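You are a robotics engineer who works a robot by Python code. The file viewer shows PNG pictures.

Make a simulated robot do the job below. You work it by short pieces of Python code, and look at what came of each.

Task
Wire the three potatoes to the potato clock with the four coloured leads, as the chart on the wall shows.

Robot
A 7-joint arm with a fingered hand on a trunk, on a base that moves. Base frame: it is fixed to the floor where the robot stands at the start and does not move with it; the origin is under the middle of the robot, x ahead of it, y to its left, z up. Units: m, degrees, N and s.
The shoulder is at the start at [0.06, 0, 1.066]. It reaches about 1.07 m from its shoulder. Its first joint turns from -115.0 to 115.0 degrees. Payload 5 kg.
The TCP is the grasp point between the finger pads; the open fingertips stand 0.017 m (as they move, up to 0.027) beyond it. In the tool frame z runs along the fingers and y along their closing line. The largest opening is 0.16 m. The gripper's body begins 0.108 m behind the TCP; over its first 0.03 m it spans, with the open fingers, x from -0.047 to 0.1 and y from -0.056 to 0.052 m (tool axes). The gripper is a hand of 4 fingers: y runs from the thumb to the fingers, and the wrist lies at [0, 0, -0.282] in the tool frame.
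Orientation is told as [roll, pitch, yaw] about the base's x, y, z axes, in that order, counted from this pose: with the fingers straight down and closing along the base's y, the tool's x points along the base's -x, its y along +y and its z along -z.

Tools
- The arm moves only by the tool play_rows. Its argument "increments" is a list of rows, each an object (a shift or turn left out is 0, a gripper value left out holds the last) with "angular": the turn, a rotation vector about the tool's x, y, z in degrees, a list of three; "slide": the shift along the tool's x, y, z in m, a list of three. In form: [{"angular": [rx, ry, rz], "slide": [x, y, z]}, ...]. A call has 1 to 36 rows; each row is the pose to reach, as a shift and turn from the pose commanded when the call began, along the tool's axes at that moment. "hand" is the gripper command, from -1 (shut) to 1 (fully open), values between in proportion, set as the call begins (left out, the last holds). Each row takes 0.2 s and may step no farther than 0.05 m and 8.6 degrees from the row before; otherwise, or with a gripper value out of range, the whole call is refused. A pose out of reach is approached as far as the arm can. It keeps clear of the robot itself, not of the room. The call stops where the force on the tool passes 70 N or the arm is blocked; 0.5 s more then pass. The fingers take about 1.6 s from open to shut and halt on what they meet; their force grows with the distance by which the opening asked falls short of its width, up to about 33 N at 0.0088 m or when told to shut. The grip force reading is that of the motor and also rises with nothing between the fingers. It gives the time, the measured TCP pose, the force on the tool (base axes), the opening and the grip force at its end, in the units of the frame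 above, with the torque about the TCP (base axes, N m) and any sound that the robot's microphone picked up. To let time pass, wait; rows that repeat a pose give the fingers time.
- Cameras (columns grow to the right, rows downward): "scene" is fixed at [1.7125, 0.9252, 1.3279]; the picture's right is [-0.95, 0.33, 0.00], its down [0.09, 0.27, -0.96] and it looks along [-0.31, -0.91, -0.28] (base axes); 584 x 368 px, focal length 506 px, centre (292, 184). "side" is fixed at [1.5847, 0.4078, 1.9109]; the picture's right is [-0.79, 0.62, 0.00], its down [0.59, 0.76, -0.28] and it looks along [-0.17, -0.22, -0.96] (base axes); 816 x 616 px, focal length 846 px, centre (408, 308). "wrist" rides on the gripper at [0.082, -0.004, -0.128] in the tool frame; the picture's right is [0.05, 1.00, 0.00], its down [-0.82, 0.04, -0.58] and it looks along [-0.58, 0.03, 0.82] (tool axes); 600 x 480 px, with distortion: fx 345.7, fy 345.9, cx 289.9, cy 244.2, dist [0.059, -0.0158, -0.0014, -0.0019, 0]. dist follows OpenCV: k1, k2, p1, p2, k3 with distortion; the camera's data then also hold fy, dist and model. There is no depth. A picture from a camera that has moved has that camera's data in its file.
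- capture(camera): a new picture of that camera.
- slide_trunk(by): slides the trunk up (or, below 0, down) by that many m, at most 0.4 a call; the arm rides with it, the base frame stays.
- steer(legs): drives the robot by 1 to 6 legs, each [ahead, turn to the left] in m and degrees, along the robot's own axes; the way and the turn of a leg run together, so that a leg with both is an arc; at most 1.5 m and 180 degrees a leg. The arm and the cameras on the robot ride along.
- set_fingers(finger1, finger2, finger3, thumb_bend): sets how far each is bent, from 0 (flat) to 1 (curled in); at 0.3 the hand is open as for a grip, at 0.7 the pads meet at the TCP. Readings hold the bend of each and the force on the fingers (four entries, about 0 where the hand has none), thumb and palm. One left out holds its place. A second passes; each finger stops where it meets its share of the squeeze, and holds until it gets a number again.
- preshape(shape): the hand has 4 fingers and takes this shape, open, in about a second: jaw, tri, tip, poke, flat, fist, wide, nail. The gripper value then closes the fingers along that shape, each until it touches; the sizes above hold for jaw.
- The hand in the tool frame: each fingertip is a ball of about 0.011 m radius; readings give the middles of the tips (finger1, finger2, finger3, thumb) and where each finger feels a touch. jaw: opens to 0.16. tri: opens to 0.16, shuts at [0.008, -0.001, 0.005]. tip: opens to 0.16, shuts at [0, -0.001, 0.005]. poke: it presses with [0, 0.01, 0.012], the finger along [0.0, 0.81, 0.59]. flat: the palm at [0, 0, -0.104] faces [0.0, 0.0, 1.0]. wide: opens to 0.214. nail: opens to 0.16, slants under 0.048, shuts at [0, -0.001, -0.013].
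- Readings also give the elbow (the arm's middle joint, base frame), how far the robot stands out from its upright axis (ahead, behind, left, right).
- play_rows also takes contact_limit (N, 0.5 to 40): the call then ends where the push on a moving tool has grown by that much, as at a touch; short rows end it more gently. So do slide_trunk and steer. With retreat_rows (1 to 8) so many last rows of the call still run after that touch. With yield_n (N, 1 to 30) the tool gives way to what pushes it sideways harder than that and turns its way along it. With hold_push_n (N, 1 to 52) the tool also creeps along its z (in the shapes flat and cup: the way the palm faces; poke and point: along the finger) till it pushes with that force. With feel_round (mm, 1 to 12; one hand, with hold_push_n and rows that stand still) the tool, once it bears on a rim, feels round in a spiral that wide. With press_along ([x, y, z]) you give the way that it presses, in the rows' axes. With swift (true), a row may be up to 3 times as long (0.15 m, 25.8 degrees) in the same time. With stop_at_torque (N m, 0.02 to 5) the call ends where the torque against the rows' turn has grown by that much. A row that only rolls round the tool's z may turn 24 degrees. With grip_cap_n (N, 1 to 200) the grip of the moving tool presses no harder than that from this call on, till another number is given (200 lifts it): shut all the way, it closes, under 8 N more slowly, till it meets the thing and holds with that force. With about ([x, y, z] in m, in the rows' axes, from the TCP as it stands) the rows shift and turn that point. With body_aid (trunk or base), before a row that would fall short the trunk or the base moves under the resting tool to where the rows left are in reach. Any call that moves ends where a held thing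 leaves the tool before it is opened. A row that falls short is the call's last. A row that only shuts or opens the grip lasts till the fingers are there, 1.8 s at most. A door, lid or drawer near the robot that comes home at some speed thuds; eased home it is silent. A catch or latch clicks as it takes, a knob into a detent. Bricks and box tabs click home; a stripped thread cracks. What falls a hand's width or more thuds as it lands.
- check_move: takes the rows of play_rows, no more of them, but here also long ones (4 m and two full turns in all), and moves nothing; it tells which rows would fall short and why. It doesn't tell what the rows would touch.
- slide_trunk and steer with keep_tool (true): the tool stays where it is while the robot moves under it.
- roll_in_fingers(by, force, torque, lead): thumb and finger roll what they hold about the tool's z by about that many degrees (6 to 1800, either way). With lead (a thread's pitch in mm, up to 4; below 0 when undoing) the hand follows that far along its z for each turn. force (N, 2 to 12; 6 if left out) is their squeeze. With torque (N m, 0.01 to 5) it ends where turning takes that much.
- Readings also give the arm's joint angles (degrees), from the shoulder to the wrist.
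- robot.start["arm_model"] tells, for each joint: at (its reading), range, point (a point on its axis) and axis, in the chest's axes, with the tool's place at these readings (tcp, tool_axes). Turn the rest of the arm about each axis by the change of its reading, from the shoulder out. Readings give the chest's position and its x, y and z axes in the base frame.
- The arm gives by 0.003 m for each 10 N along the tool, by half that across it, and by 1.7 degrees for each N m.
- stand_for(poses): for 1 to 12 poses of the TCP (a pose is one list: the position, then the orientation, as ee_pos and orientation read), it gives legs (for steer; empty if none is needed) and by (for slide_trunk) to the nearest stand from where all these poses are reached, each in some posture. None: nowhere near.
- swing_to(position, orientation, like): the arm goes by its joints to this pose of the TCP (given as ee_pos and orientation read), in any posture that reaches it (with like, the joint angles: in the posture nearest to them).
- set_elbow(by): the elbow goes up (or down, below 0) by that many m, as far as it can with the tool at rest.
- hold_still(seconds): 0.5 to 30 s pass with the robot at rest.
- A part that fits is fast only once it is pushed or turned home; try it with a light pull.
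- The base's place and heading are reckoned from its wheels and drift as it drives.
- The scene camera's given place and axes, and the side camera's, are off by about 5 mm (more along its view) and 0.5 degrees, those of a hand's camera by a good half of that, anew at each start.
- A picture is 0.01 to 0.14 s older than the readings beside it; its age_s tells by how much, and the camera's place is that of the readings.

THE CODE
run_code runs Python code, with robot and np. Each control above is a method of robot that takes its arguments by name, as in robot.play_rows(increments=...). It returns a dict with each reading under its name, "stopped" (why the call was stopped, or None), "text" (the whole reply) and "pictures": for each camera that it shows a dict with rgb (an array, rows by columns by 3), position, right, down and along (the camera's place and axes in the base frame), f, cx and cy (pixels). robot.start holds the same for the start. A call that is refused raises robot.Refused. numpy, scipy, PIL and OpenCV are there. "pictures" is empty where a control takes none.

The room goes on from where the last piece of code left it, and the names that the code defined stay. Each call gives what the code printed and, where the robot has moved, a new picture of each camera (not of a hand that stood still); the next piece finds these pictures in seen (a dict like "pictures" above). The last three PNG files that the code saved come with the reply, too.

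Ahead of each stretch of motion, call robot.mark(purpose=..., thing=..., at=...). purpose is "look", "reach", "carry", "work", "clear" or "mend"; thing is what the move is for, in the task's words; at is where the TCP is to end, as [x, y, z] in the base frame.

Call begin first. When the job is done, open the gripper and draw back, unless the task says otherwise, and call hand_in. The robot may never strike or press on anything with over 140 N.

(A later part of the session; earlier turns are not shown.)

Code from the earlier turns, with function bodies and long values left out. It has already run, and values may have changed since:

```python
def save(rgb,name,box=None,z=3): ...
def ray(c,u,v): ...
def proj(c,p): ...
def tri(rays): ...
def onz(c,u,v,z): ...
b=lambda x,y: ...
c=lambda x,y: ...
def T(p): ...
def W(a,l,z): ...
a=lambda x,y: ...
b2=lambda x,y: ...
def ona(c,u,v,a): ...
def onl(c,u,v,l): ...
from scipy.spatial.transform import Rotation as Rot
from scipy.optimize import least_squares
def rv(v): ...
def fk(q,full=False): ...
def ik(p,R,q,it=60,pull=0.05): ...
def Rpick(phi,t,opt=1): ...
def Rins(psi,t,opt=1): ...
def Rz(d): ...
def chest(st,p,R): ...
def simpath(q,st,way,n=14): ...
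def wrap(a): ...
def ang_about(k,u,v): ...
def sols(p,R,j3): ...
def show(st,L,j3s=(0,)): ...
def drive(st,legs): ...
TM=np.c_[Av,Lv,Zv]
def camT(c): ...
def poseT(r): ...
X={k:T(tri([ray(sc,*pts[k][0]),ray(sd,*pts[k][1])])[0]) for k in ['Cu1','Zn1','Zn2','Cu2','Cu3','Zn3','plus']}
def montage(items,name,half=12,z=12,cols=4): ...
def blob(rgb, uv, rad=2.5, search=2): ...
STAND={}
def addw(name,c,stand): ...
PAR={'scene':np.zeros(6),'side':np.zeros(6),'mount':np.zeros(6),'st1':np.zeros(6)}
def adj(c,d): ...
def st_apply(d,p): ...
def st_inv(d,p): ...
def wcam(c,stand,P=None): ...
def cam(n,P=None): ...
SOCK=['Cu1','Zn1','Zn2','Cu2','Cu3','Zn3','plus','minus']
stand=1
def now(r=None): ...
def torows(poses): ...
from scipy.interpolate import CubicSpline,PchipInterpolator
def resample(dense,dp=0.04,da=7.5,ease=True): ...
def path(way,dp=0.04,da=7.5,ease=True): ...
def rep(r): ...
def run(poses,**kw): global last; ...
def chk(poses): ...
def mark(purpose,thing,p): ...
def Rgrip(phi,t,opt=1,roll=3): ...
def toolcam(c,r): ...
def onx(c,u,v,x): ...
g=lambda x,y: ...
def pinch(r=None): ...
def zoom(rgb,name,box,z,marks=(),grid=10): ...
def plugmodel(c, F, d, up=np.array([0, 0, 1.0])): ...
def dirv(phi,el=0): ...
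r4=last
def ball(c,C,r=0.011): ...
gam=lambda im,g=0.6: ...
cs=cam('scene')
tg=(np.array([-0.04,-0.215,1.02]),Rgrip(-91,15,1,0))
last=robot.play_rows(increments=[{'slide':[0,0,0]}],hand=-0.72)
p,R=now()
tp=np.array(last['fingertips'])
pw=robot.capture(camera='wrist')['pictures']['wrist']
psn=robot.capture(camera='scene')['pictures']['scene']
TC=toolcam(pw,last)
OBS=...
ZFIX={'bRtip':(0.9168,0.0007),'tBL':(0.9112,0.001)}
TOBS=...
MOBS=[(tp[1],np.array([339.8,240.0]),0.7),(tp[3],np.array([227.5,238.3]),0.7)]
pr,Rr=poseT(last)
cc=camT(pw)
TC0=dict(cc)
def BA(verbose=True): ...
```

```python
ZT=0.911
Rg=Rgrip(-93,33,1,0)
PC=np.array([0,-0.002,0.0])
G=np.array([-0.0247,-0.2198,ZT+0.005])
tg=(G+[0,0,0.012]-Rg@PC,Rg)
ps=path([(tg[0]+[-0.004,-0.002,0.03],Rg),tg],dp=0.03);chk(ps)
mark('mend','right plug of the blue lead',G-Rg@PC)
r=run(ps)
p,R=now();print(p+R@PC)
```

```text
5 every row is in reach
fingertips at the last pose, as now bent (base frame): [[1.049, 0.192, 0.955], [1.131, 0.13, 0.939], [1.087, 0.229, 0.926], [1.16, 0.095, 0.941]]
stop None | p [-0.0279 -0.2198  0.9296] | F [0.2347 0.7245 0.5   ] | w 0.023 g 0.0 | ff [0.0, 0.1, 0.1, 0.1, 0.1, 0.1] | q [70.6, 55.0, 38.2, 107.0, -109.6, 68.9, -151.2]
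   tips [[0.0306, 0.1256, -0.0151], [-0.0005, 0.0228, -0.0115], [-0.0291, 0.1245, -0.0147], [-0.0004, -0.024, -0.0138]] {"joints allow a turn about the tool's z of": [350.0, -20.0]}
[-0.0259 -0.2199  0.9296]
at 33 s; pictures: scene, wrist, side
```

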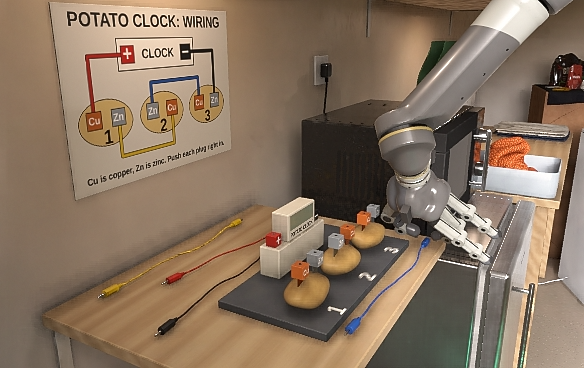

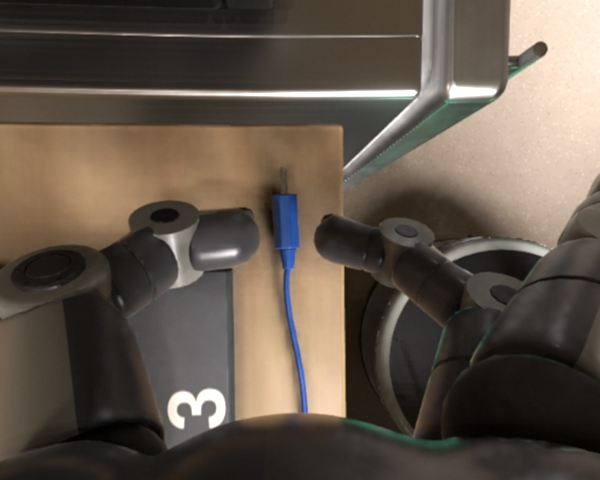

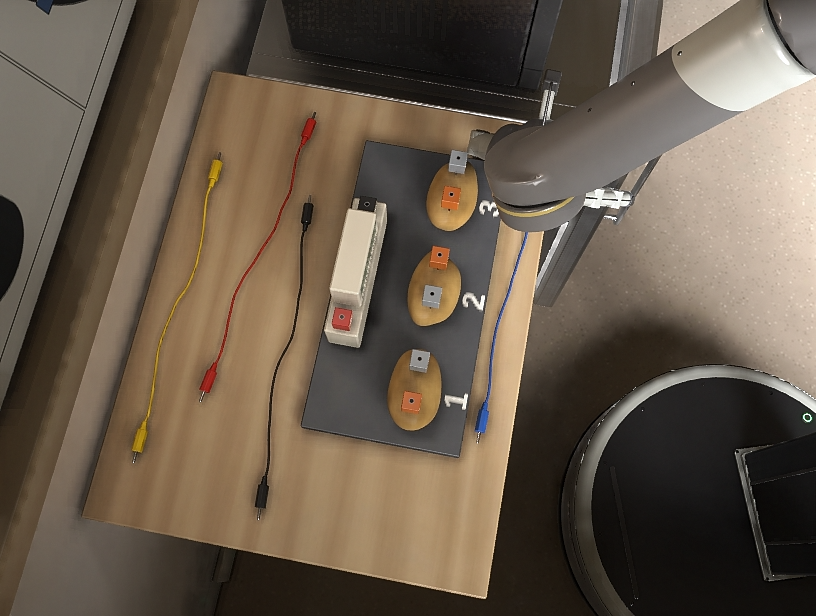

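```python
cw=wcam(camT(seen['wrist']),stand)
for uv in[(283.2,167),(284.4,195),(287.3,248)]:print(onz(cw,*uv,0.9168))
p,R=now()
ps=[(p+[0.0005,0,-h],R) for h in (0.005,0.009,0.011,0.013,0.015,0.017)]
r=run(ps,contact_limit=3)
def touches():
    p,R=now()
    return [None if t is None else p+R@np.array(t) for t in last.get('touch',[])]
p,R=now();print(p+R@PC,touches())
```

```text
[-0.0239 -0.2473  0.9168]
[-0.0242 -0.234   0.9168]
[-0.0252 -0.2084  0.9168]
stop None | p [-0.0272 -0.2199  0.9142] | F [-0.1126 -0.4328  2.2   ] | w 0.023 g 0.1 | ff [0.0, 0.0, 0.0, 0.0, 2.2, 0.1] | q [69.7, 56.7, 37.0, 106.3, -110.6, 68.2, -149.7]
   tips [[0.0306, 0.1256, -0.0151], [-0.0005, 0.0228, -0.0115], [-0.0291, 0.1245, -0.0147], [-0.0004, -0.024, -0.0138]] {'touch': [None, None, None, [-0.0078, -0.0147, -0.0027]], "joints allow a turn about the tool's z of": [350.0, -20.0]}
[-0.0252 -0.22    0.9142] [None, None, None, array([-0.0121, -0.2128,  0.9122])]
at 34 s; pictures: scene, wrist, side
```

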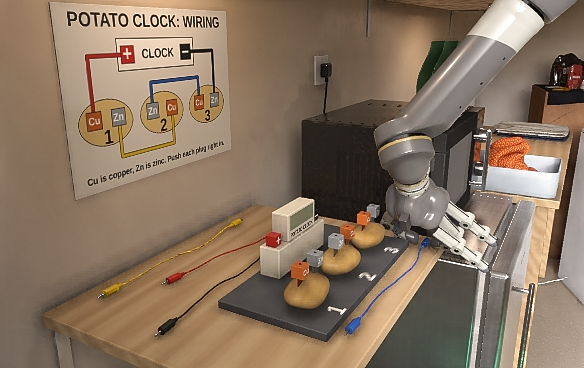

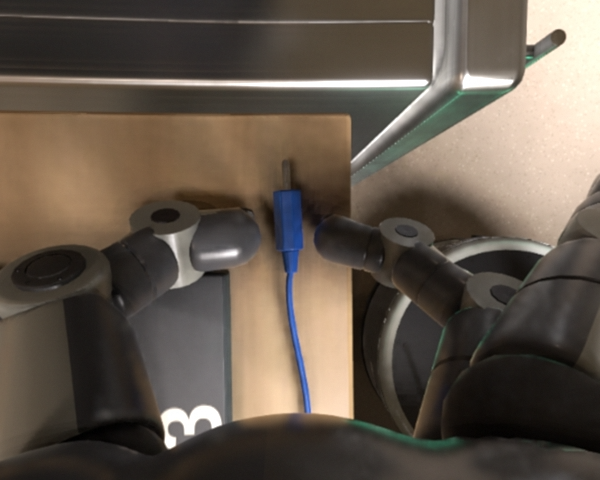

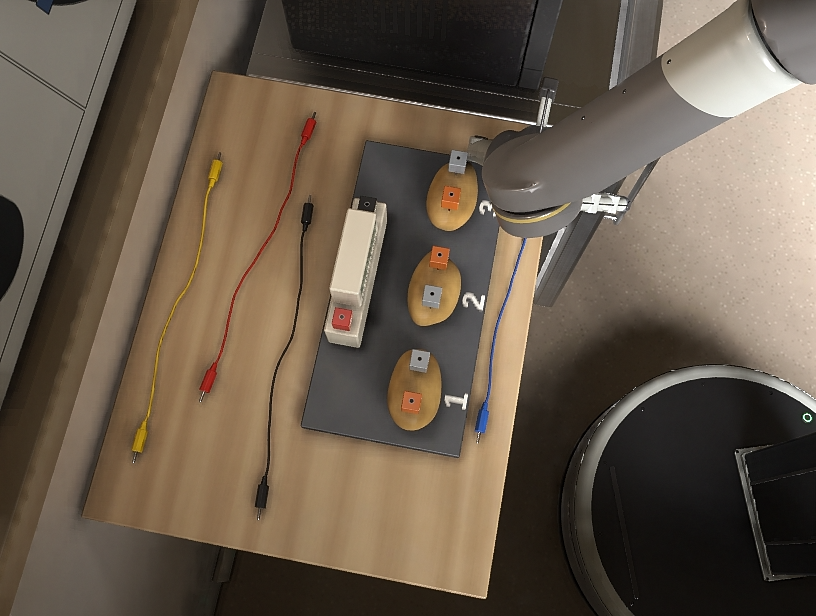

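```python
last=robot.play_rows(increments=[{'slide':[0,0,0]}]*2,hand=-1,grip_cap_n=10);rep(last);print(touches())
pw=robot.capture(camera='wrist')['pictures']['wrist']
zoom(gam(pw['rgb']),'a.png',(220,140,360,290),7)
```

```text
stop None | p [-0.0255 -0.2194  0.9143] | F [ 0.1139 -1.6932  4.4   ] | w 0.0068 g 10.2 | ff [0.0, 1.4, 0.0, 0.0, 6.0, 0.1] | q [69.7, 56.7, 37.0, 106.2, -110.5, 68.2, -149.7]
   tips [[0.0306, 0.1256, -0.0151], [0.0, 0.012, -0.0108], [-0.0291, 0.1245, -0.0147], [0.0002, -0.0177, -0.0138]] {'mean force': [-0.02, -1.16, 3.38], 'touch': [None, [-0.0018, 0.0043, -0.0082], None, [-0.0059, -0.01, -0.0036]], "joints allow a turn about the tool's z of": [350.0, -20.0]}
[None, array([-0.0294, -0.2132,  0.9202]), None, array([-0.0151, -0.2131,  0.9141])]
at 35 s; pictures: scene, wrist, side, a.png
```

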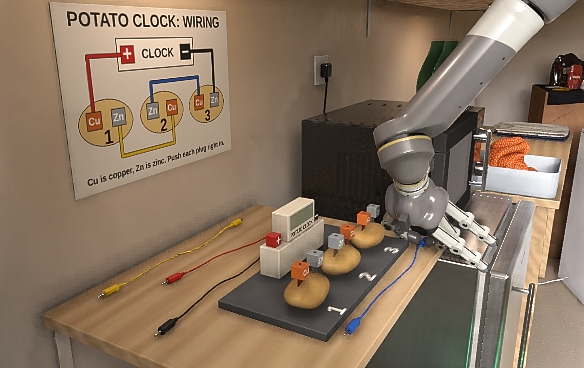

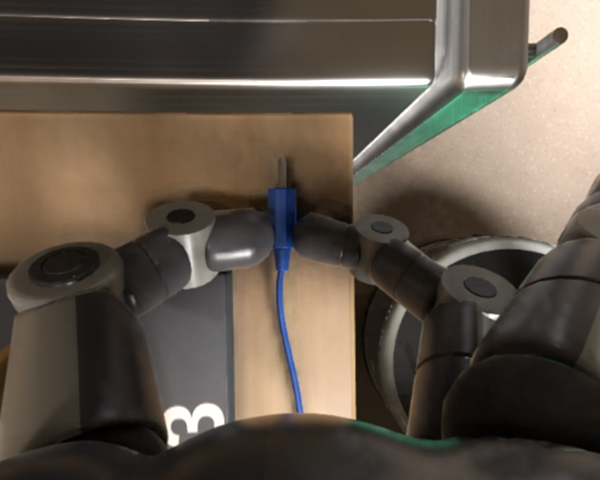

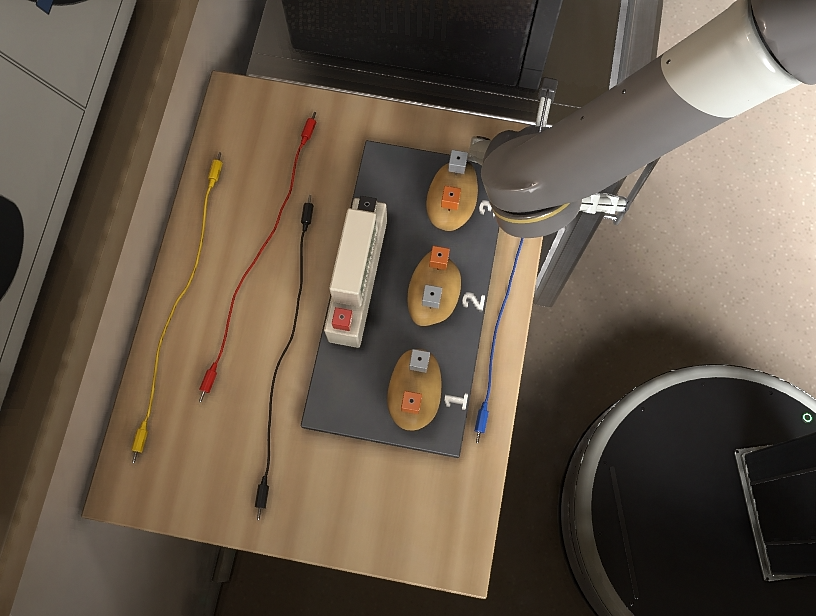

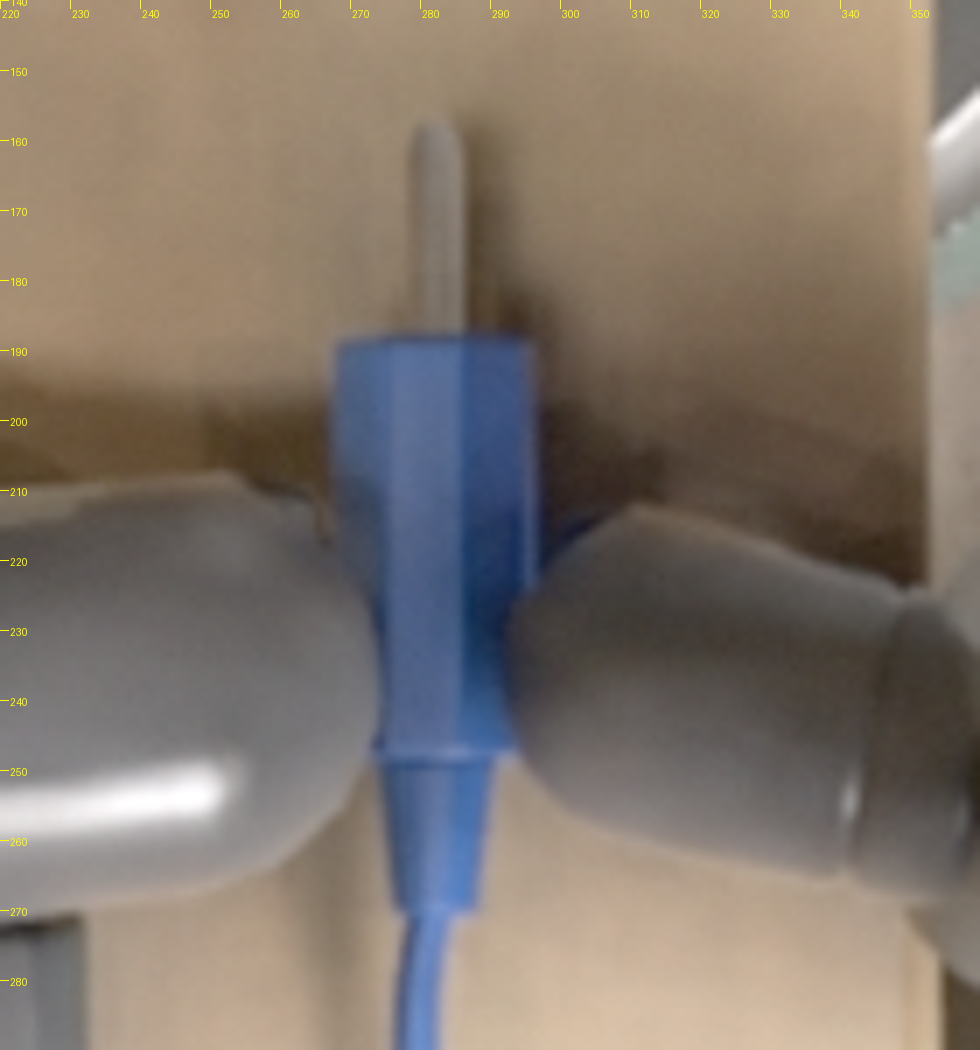

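```python
p,R=now()
mark('carry','right plug of the blue lead',p+[0,0,0.02])
ps=[(p+[0,0,h],R) for h in (0.0008,0.0015,0.002,0.003,0.005,0.009,0.015,0.02)]
r=run(ps);print(touches())
pw=robot.capture(camera='wrist')['pictures']['wrist'];psn=robot.capture(camera='scene')['pictures']['scene']
zoom(gam(pw['rgb']),'a.png',(220,140,360,290),7)
zoom(gam(psn['rgb']),'b.png',(395,205,455,255),20)
```

```text
stop None | p [-0.0263 -0.2183  0.9306] | F [-0.7991 -0.7625 -0.9   ] | w 0.0041 g 4.4 | ff [0.0, 3.8, 0.1, 0.0, 3.8, 0.1] | q [70.7, 55.0, 38.5, 107.0, -109.6, 69.1, -151.4]
   tips [[0.0302, 0.1007, 0.0023], [-0.0004, 0.0108, -0.011], [-0.03, 0.1002, 0.001], [0.0002, -0.0177, -0.0138]] {'touch': [None, [0.0001, 0.0035, -0.0035], None, [0.0008, -0.0092, -0.0022]], "joints allow a turn about the tool's z of": [360.0, -20.0]}
[None, array([-0.0297, -0.2162,  0.9336]), None, array([-0.0171, -0.2183,  0.9328])]
at 38 s; pictures: scene, wrist, side, a.png, b.png
```

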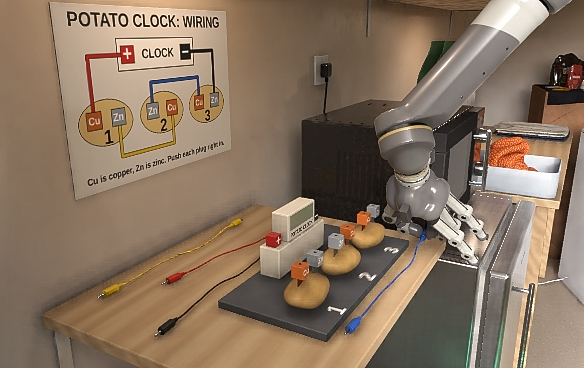

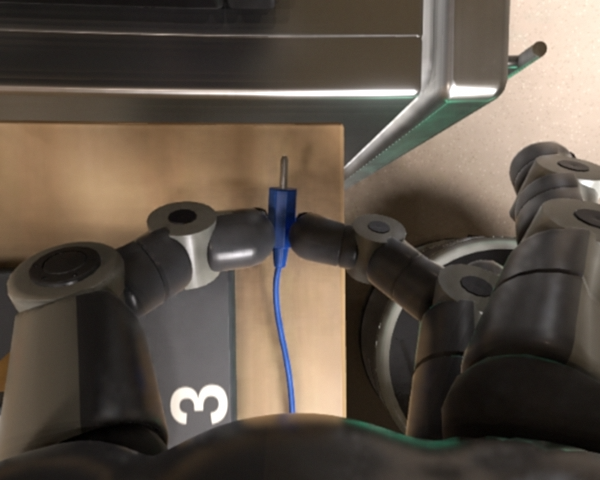

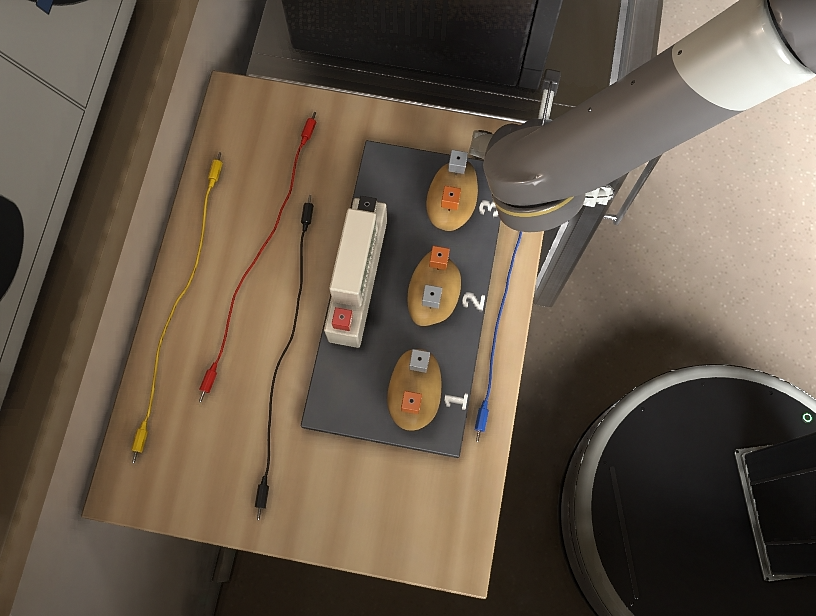

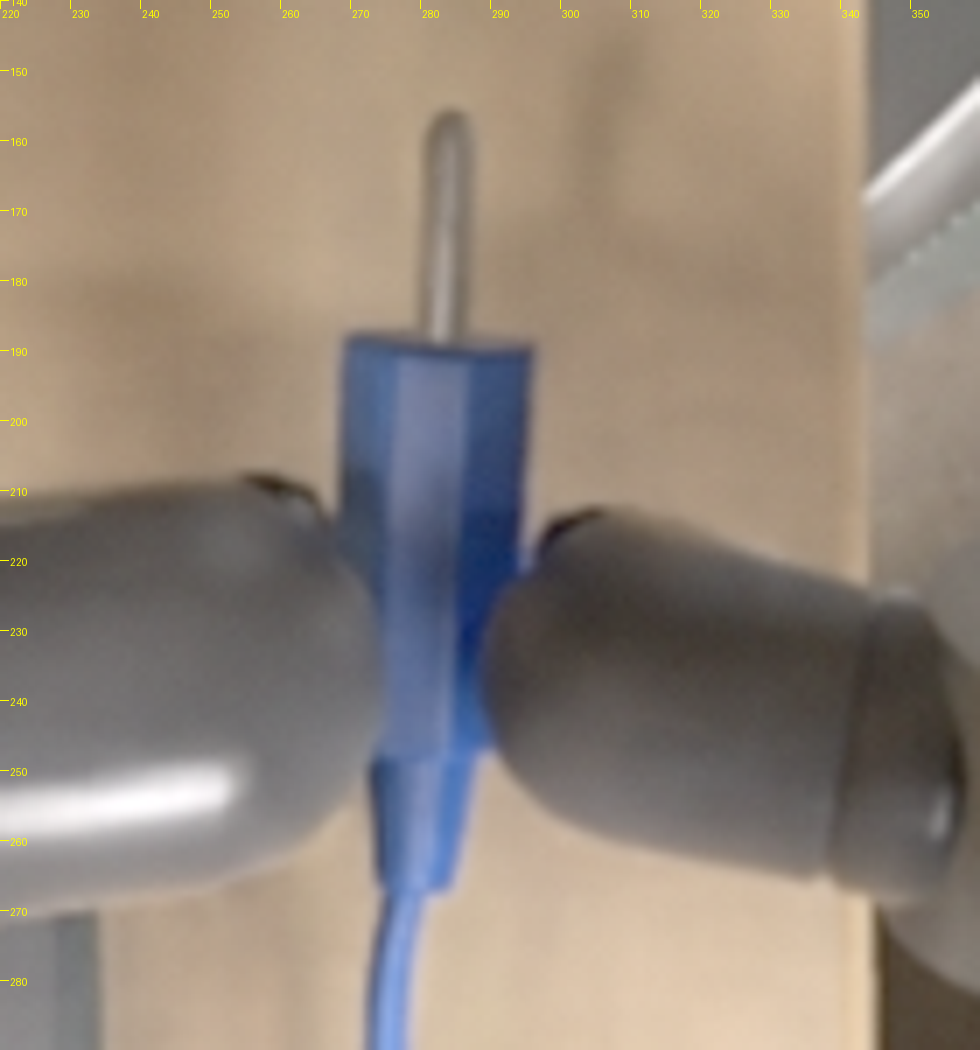

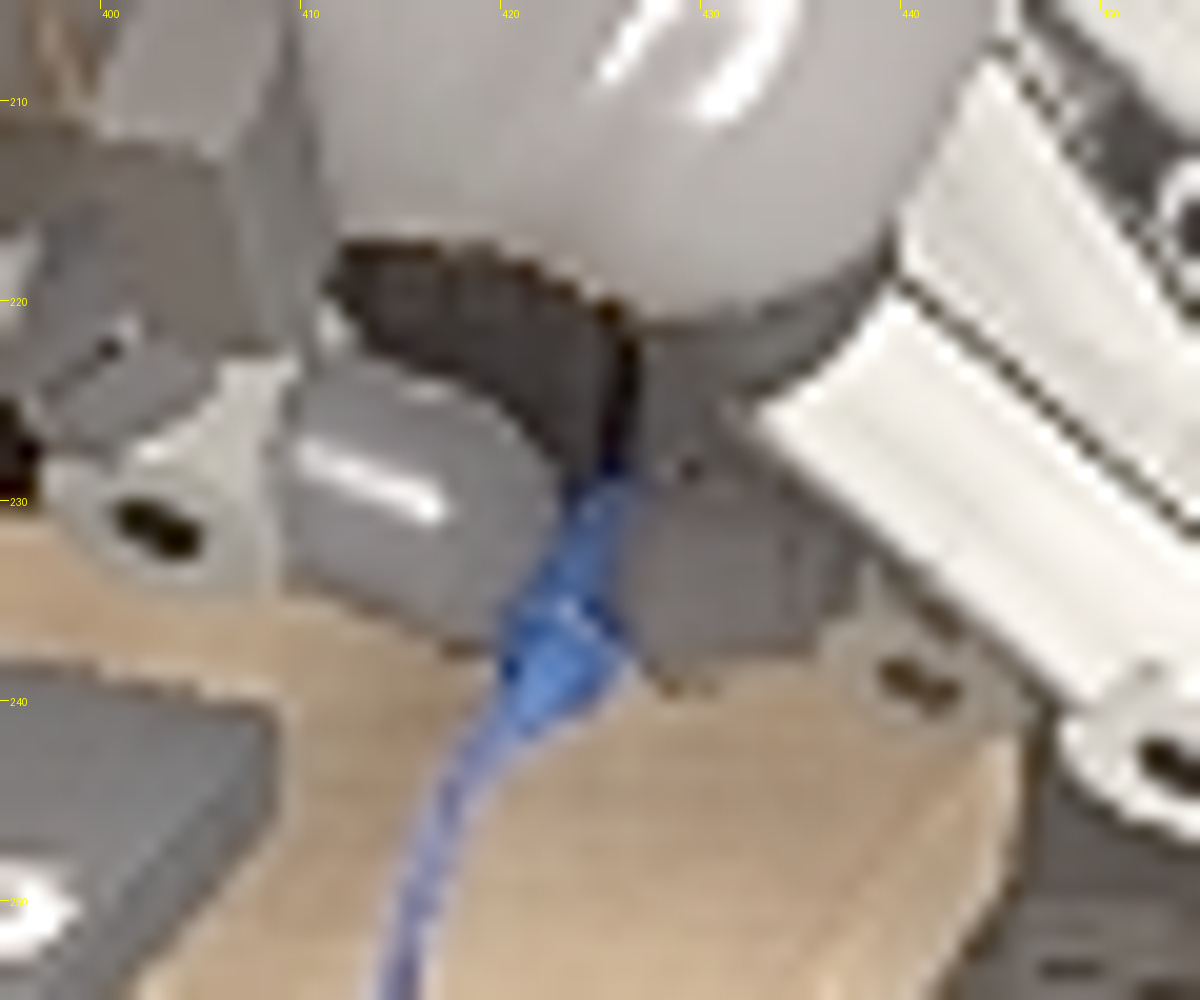

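```python
p,R=now()
ps=[(p+[0,0,h],R) for h in (0.001,0.002,0.003,0.004,0.005,0.006)]
r=run(ps,hand=-1,grip_cap_n=200);print(touches(),last['bend'])
pw=robot.capture(camera='wrist')['pictures']['wrist'];psn=robot.capture(camera='scene')['pictures']['scene']
zoom(gam(pw['rgb']),'a.png',(220,140,360,290),7)
zoom(gam(psn['rgb']),'b.png',(395,205,455,255),20)
```

```text
stop None | p [-0.027  -0.2183  0.939 ] | F [-0.3575  0.0468  0.4   ] | w 0.0025 g 15.1 | ff [0.0, 12.6, 0.0, 0.0, 12.6, 0.0] | q [70.9, 54.2, 38.7, 107.2, -108.8, 69.1, -152.0]
   tips [[0.029, 0.0944, 0.0045], [-0.0004, 0.0108, -0.011], [-0.0302, 0.0954, 0.0038], [-0.0007, -0.0176, -0.0141]] {'touch': [None, [0.0009, 0.0036, -0.002], None, [0.0012, -0.0094, -0.0016]], "joints allow a turn about the tool's z of": [360.0, -20.0]}
[None, array([-0.0306, -0.2178,  0.9412]), None, array([-0.0176, -0.219 ,  0.941 ])] [0.27, 0.74, 0.26, 0.59]
at 39 s; pictures: scene, wrist, side, a.png, b.png
```

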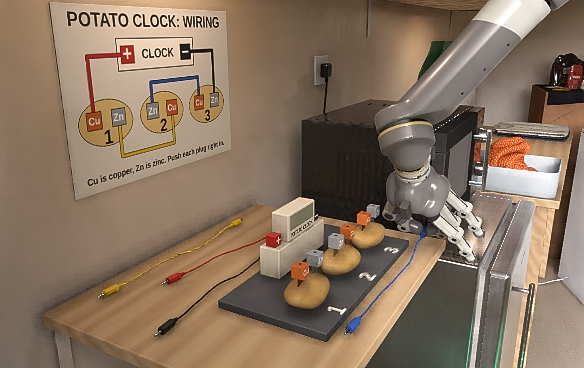

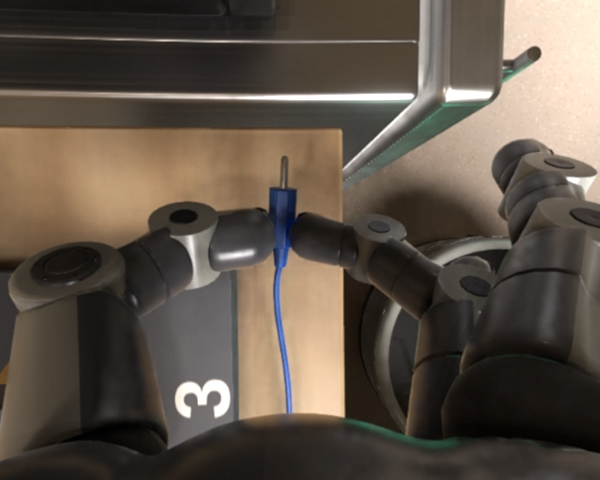

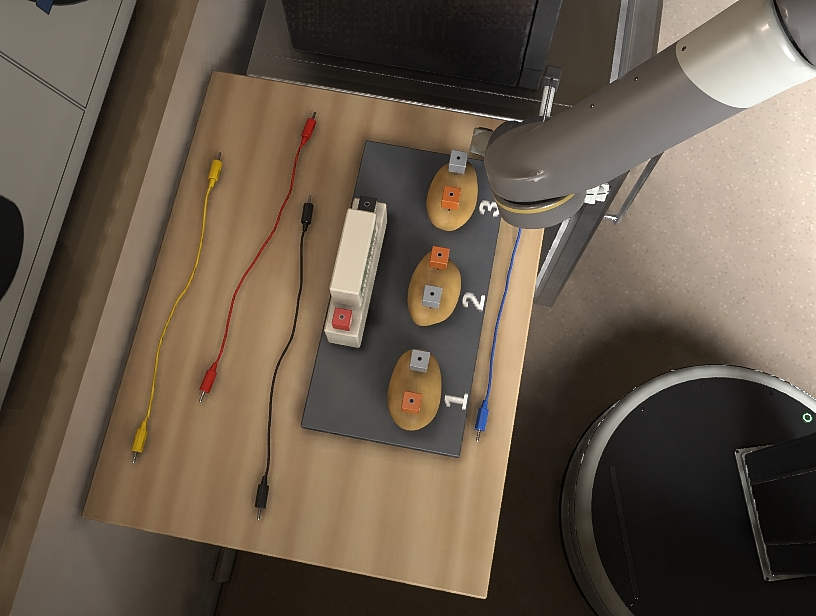

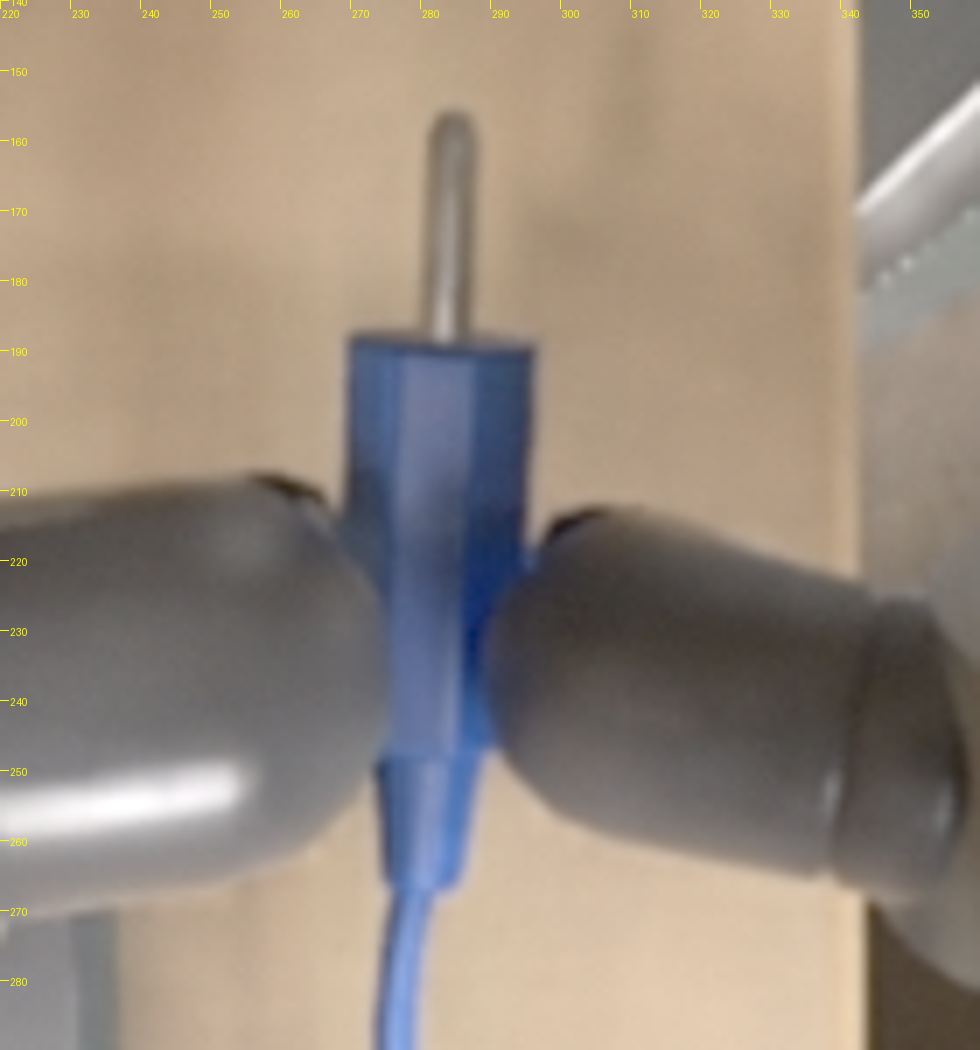

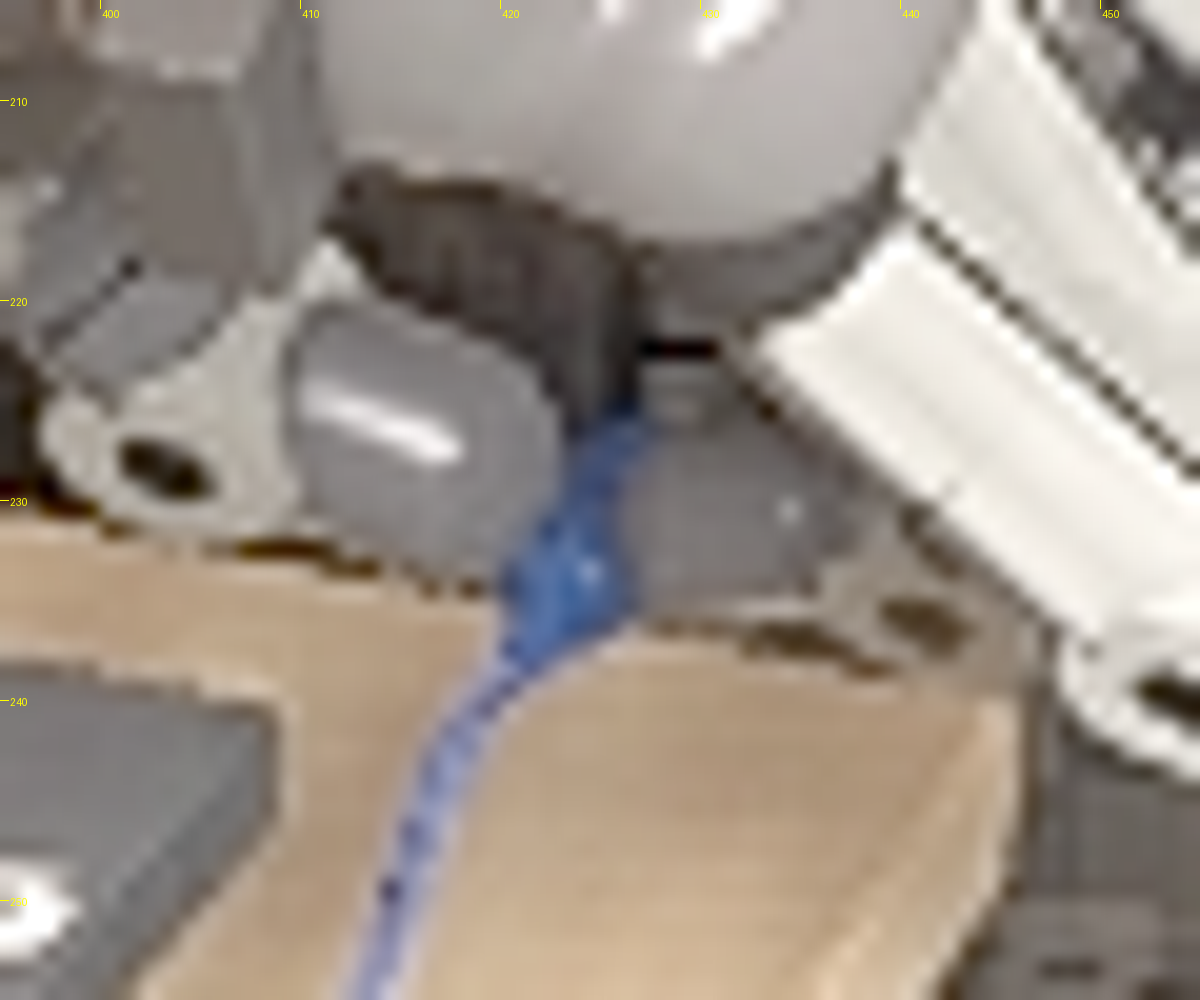

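```python
TC=adj(TC0,PAR['mount']);cs=cam('scene')
p,R=now()
for uv in[(282.3,156.7),(281.6,188.3),(282,248.5),(282,270.5)]:
    o,d=ray(TC,*uv);up=R.T@np.array([0,0,1.]);h=(0.9176-0.9143)+(0.0056 if uv[1]==248.5 else 0)
    q=o+d*(h-o@up)/(d@up);print(q,(R@q)[:2])
LB,LP,LS=0.026,0.014,0.010
def model(x):
    F=x[:3];d=np.array([np.cos(x[3]),x[4],np.sin(x[3])]);d/=np.linalg.norm(d);return F,d
def f(x):
    F,d=model(x);up=np.cross([0,1,0],d);up/=np.linalg.norm(up)
    m=np.array([0.001,-0.003,-0.0018]);e=[proj(TC,F+LP*d)-[284.6,155.7],proj(TC,F)-[283.3,188.6],[proj(TC,F-LB*d+0.0056*up)[1]-248.2],proj(TC,F-(LB+LS)*d)-[279.5,266.5],[proj(TC,F+0.0056*up)[1]-190.6]]
    e.append(np.cross(m-F,d)/0.001)
    return np.concatenate(e)
s=least_squares(f,[0.01,0,0.005,0.3,0]);F,d=model(s.x);print(F,d,np.degrees(s.x[3]),s.fun)
zoom(gam(psn['rgb']),'b.png',(405,215,445,248),28,plugmodel(cs,p+R@F,R@d)+[proj(cs,p+R@(F-(LB+LS)*d)),ball(cs,p+R@np.array(last['fingertips'][3]),0.0125),ball(cs,p+R@np.array(last['fingertips'][1]))],5)
```

```text
[ 0.0253 -0.0045  0.0125] [ 0.0029 -0.0283]
[ 0.014  -0.0042  0.0052] [ 0.0034 -0.0147]
[-0.0047 -0.0029 -0.0137] [0.0035 0.0112]
[-0.0161 -0.0024 -0.0144] [0.0036 0.0212]
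[ 0.0148 -0.0035  0.0035] [0.9522 0.0023 0.3056] 17.795325684794523 [ 0.1835 -1.0279 -0.0574 -0.1704  1.6077  0.0955 -0.0774 -0.1383  0.1546
 -0.8485 -0.4754]
at 39 s; pictures: b.png
```

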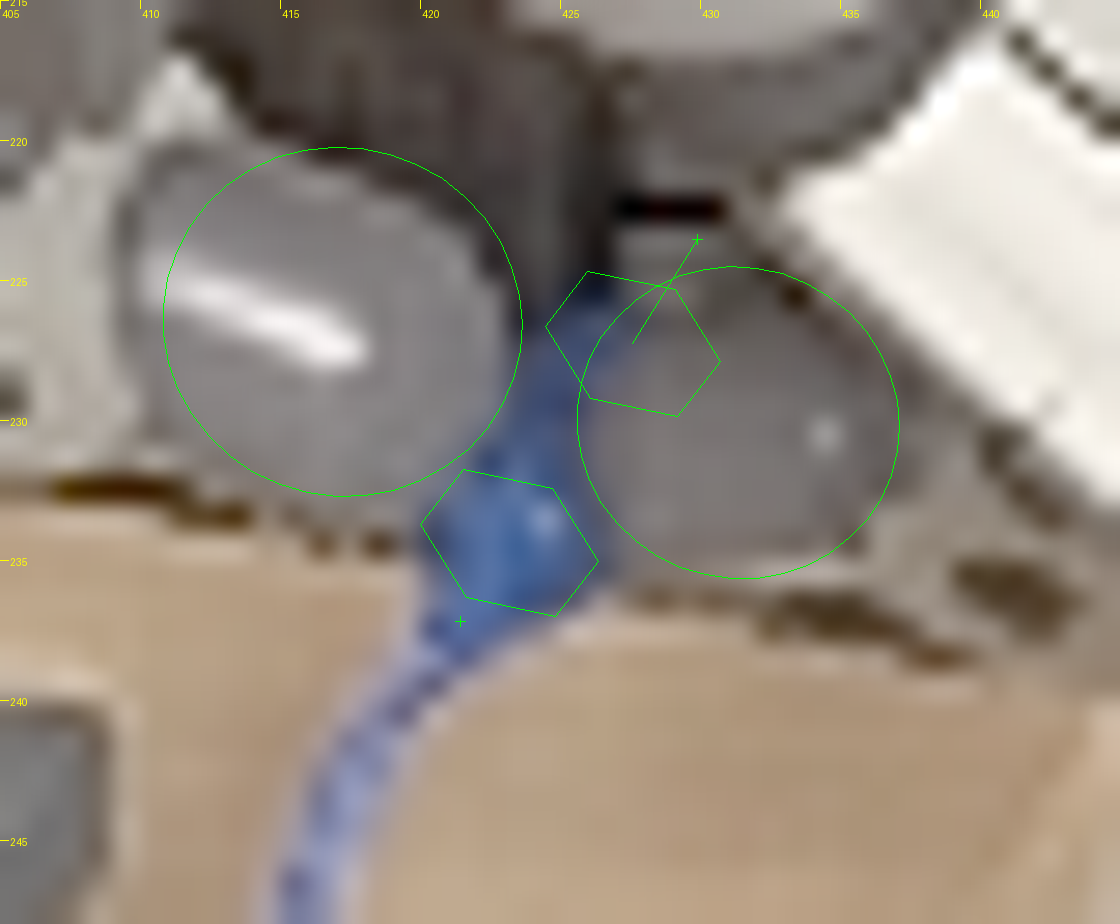

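```python
Fh,dh=F,d
def stT():
    cp=st_apply(PAR['st%d'%stand],T(last['chest position']));xa=rv(PAR['st%d'%stand][3:])@TM.T@np.array(last['chest axes'][0])
    return (*cp,np.degrees(np.arctan2(xa[1],xa[0])))
st=stT();print(st)
def fkT(q):
    st=stT();p,R=fk(q);Rb=Rz(st[3]);return Rb@p+st[:3],Rb@R
print(fkT(last['joint angles'])[0],now()[0])
L=[('K2',((-0.03,0.10,1.25),Rins(50,25))),('K3',((-0.02,0.25,1.3),Rins(60,30))),('K3b',((-0.02,0.25,1.3),Rins(70,25))),('mid',((0.02,0.13,1.16),Rins(45,22))),('K4',((.066,.015,1.07),Rins(25,18))),('K5',((.066,.015,1.012),Rins(25,18)))]
show(st,L,(0,20,38))
```

```text
(np.float64(-0.5558918283385691), np.float64(0.10757494994736917), np.float64(1.2644605553849644), np.float64(18.274627774308108))
[-0.0267 -0.2188  0.9389] [-0.027  -0.2183  0.939 ]
(np.float64(-0.5558918283385691), np.float64(0.10757494994736917), np.float64(1.2644605553849644), np.float64(18.274627774308108))
 K2        [54, 8, 0, 132, 53, 81, 111] [-81, -81, -23] | [73, 8, 20, 132, 52, 78, 113] [-83, -78, -23] | [90, 10, 38, 132, 52, 75, 115] [-87, -75, -23]
 K3        [32, -1, 0, 129, 54, 71, 131] [-87, -71, -10] | [52, -1, 20, 129, 54, 71, 131] [-87, -71, -10] | [70, -1, 38, 129, 54, 71, 131] [-86, -71, -10]
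 K3b       [35, 7, 0, 124, 48, 85, 119] [-83, -85, -12] | [54, 7, 20, 124, 47, 82, 120] [-85, -82, -13] | [71, 8, 38, 124, 47, 79, 122] [-88, -79, -13]
 mid       [47, 22, 0, 134, 75, 75, 95] [-64, -75, -43] | [65, 23, 20, 134, 75, 66, 98] [-69, -66, -47] | [81, 27, 38, 134, 74, 56, 100] [-76, -56, -50]
 K4        [53, 40, 0, 129, 94, 79, 78] [-41, -79, -57] | [72, 42, 20, 129, 95, 65, 77] [-49, -65, -68] | [89, 49, 38, 129, 98, 50, 75] [-56, -50, -79]
 K5        [53, 49, 0, 126, 95, 82, 71] [-38, -82, -62] | [73, 52, 20, 126, 96, 66, 69] [-48, -66, -75] | [90, 60, 38, 126, 98, 48, 66] [-57, -48, -89]
at 39 s; pictures: none, as the robot has not moved
```

```python
def getq(p,R,j3,br):
    s=sols(*chest(stT(),p,R),j3);return s[0] if br>0 else s[1]
def jpath(keys,dp=0.04,da=7.5,n=60,via=None,verbose=True):
    # keys: (p,R,j3,branch); the hand's turn follows a straight line in the joints, the TCP a smooth curve through the key places
    p0,Rn=now();Q=[np.array(last['joint angles'])]+[getq(*k) for k in keys];P=[p0]+[np.array(k[0],float) for k in keys]
    t=np.r_[0,np.cumsum([max(np.linalg.norm(P[i+1]-P[i])/dp,np.abs(Q[i+1]-Q[i]).max()/10) for i in range(len(keys))])]
    fq=PchipInterpolator(t,np.array(Q))
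    tp_,Pp=list(t),list(P)
    for (i,s,v) in (via or []): tp_.append(t[i]+s*(t[i+1]-t[i]));Pp.append(np.array(v,float))
    o=np.argsort(tp_);fp=PchipInterpolator(np.array(tp_)[o],np.array(Pp)[o])
    dense=[];qs=[];E0=Rot.from_matrix(Rn@fkT(Q[0])[1].T).as_rotvec();bad=0
    for u in np.linspace(0,t[-1],n):
        q=fq(u);pt_=fp(u)
        def f(x):
            qq=q.copy();qq[[0,1,3]]=x;return fkT(qq)[0]-pt_
        s=least_squares(f,np.clip(q[[0,1,3]],[-111,-17,13],[111,150,146]),bounds=([-112,-18,12],[112,155,147]));q[[0,1,3]]=s.x;bad=max(bad,np.linalg.norm(s.fun));qs.append(q)
        dense.append((pt_,rv(E0*max(0,1-u/t[1]))@fkT(q)[1]))
    dense[-1]=(P[-1],keys[-1][1]);qs=np.array(qs)
    if verbose: print('miss %.3f'%bad,'qmin',qs.min(0).round(),'qmax',qs.max(0).round(),'end',qs[-1].round())
    return resample(dense,dp,da)
def describe(ps,k=2):
    for p,R in ps[::k]: print(np.round(p,3),'z',np.round(R[:,2],2),'x',np.round(R[:,0],2),'low idle %.3f cam %.3f'%(min((p+R@np.array([s*0.03,0.11,0]))[2] for s in(1,-1))-0.011,(p+R@np.array([0.1,0,-0.108]))[2]))
ps=jpath([((-0.035,0.07,1.25),Rins(50,25),20,-1)],via=[(0,0.2,(-0.03,-0.19,1.04)),(0,0.55,(-0.035,-0.09,1.17))],da=7)
describe(ps);chk(ps)
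```

```text
miss 0.000 qmin [  71.   -3.   20.  107. -109.  -81. -152.] qmax [ 81.  54.  39. 138. -86.  69. -22.] end [ 77.  10.  20. 129. -86. -81. -22.]
[-0.027 -0.216  0.951] z [ 0.   -0.54 -0.84] x [-0.06 -0.84  0.54] low idle 0.920 cam 1.096
[-0.029 -0.202  1.008] z [ 0.18 -0.52 -0.84] x [-0.14 -0.86  0.5 ] low idle 0.958 cam 1.149
[-0.031 -0.178  1.065] z [ 0.35 -0.44 -0.83] x [-0.25 -0.89  0.38] low idle 0.997 cam 1.192
[-0.033 -0.143  1.116] z [ 0.49 -0.34 -0.8 ] x [-0.32 -0.93  0.2 ] low idle 1.037 cam 1.223
[-0.035 -0.105  1.157] z [ 0.6  -0.21 -0.77] x [-0.35 -0.93 -0.02] low idle 1.075 cam 1.238
[-0.035 -0.071  1.184] z [ 0.67 -0.06 -0.74] x [-0.36 -0.9  -0.25] low idle 1.097 cam 1.239
[-0.035 -0.037  1.207] z [ 0.72  0.1  -0.69] x [-0.33 -0.82 -0.46] low idle 1.121 cam 1.236
[-0.035 -0.004  1.225] z [ 0.72  0.27 -0.64] x [-0.3  -0.7  -0.64] low idle 1.148 cam 1.229
[-0.035  0.026  1.238] z [ 0.69  0.45 -0.56] x [-0.27 -0.56 -0.78] low idle 1.174 cam 1.221
[-0.035  0.055  1.247] z [ 0.63  0.61 -0.48] x [-0.27 -0.4  -0.88] low idle 1.200 cam 1.211
[-0.035  0.07   1.25 ] z [ 0.58  0.69 -0.42] x [-0.27 -0.32 -0.91] low idle 1.212 cam 1.205
21 every row is in reach
fingertips at the last pose, as now bent (base frame): [[1.337, 0.402, 1.22], [1.338, 0.318, 1.254], [1.362, 0.404, 1.275], [1.337, 0.29, 1.255]]
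at 39 s; pictures: scene, wrist, side
```

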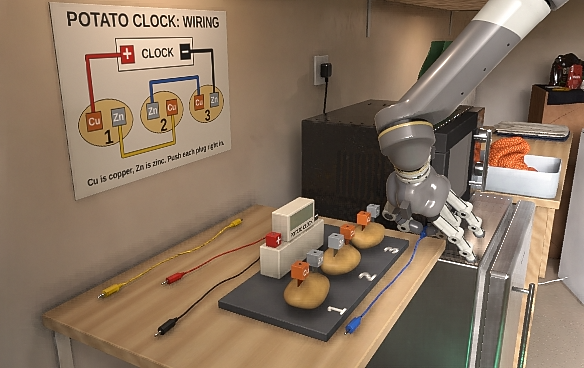

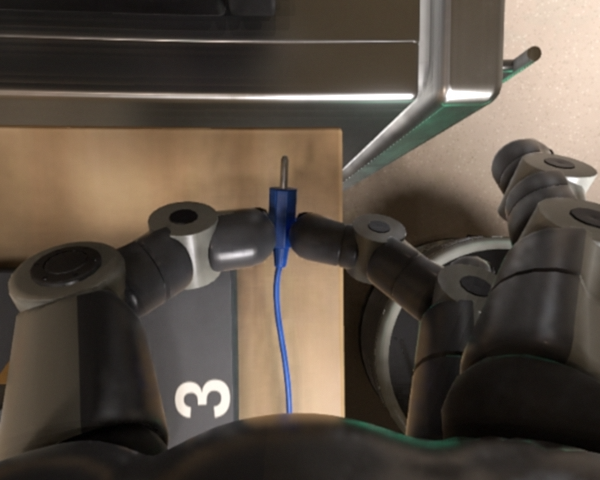

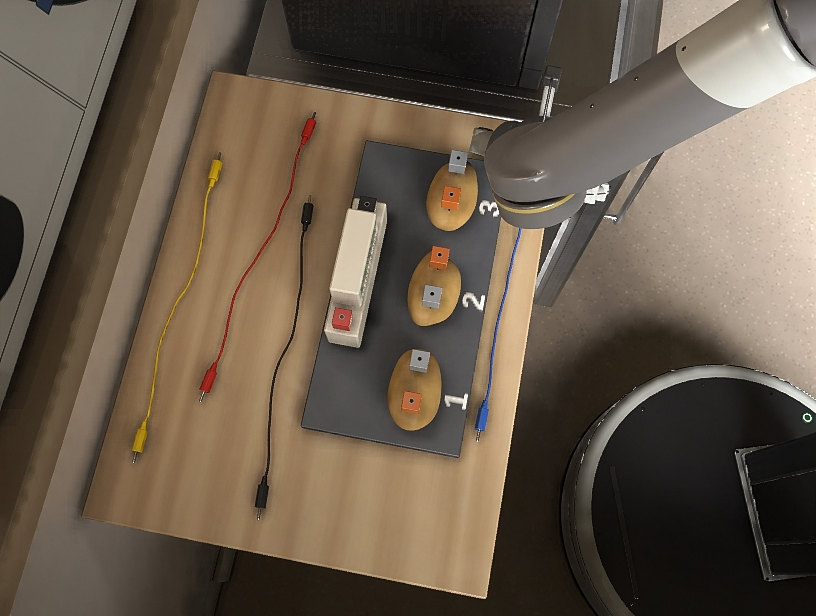

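```python
mark('carry','blue lead',ps[-1][0])
r=run(ps)
```

```text
stop None | p [-0.0336  0.0709  1.2498] | F [ 0.6214 -0.8086 -0.7   ] | w 0.0 g 14.5 | ff [0.0, 16.1, 0.1, 0.1, 16.3, 0.0] | q [91.3, 11.8, 35.4, 129.2, -89.1, -77.5, -22.4]
   tips [[0.0299, 0.0904, 0.0058], [-0.0002, 0.0108, -0.0103], [-0.0303, 0.091, 0.006], [0.0007, -0.0176, -0.0129]] {'touch': [None, [0.0014, 0.0032, -0.0009], None, [0.0014, -0.0082, -0.0011]], "joints allow a turn about the tool's z of": [190.0, -150.0]}
at 44 s; pictures: scene, wrist, side
```

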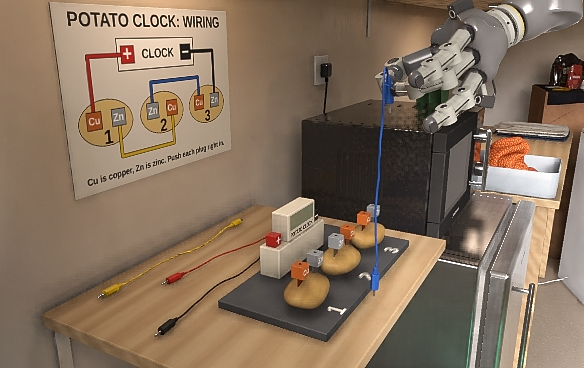

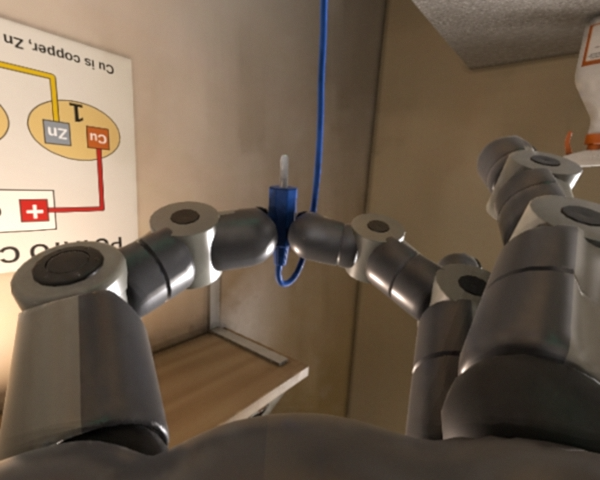

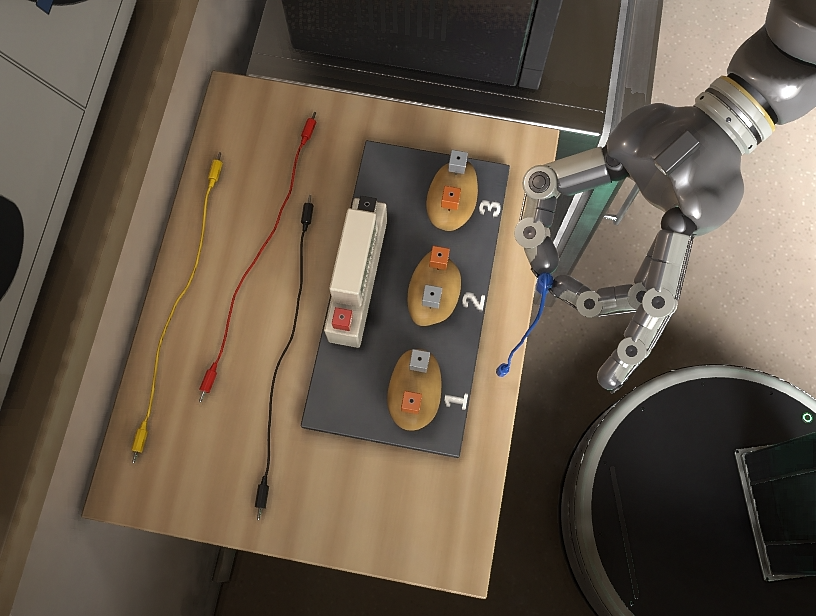

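```python
cs=cam('scene');cd=cam('side');p,R=now()
print(tri([ray(cs,375.5,279),ray(cd,502,371)]))
zoom(gam(seen['scene']['rgb']),'a.png',(365,55,415,120),15,plugmodel(cs,p+R@Fh,R@dh,R[:,2])+[proj(cs,p+R@(Fh-(LB+LS)*dh)),ball(cs,p+R@np.array(last['fingertips'][3]),0.0125),ball(cs,p+R@np.array(last['fingertips'][1]))],5)
zoom(gam(seen['wrist']['rgb']),'b.png',(230,140,350,300),6,plugmodel(TC,Fh,dh,np.array([0,0,1.]))+[proj(TC,Fh-(LB+LS)*dh)])
zoom(gam(seen['side']['rgb']),'c.png',(490,160,690,400),4.5,plugmodel(cd,p+R@Fh,R@dh,R[:,2])+[ball(cd,p+R@np.array(t),rr) for t,rr in zip(last['fingertips'],(.011,.011,.011,.0125))])
```

```text
(array([-0.029 ,  0.0812,  0.9704]), [0.0012500188460309292, 0.0012500188460308952])
at 44 s; pictures: a.png, b.png, c.png
```

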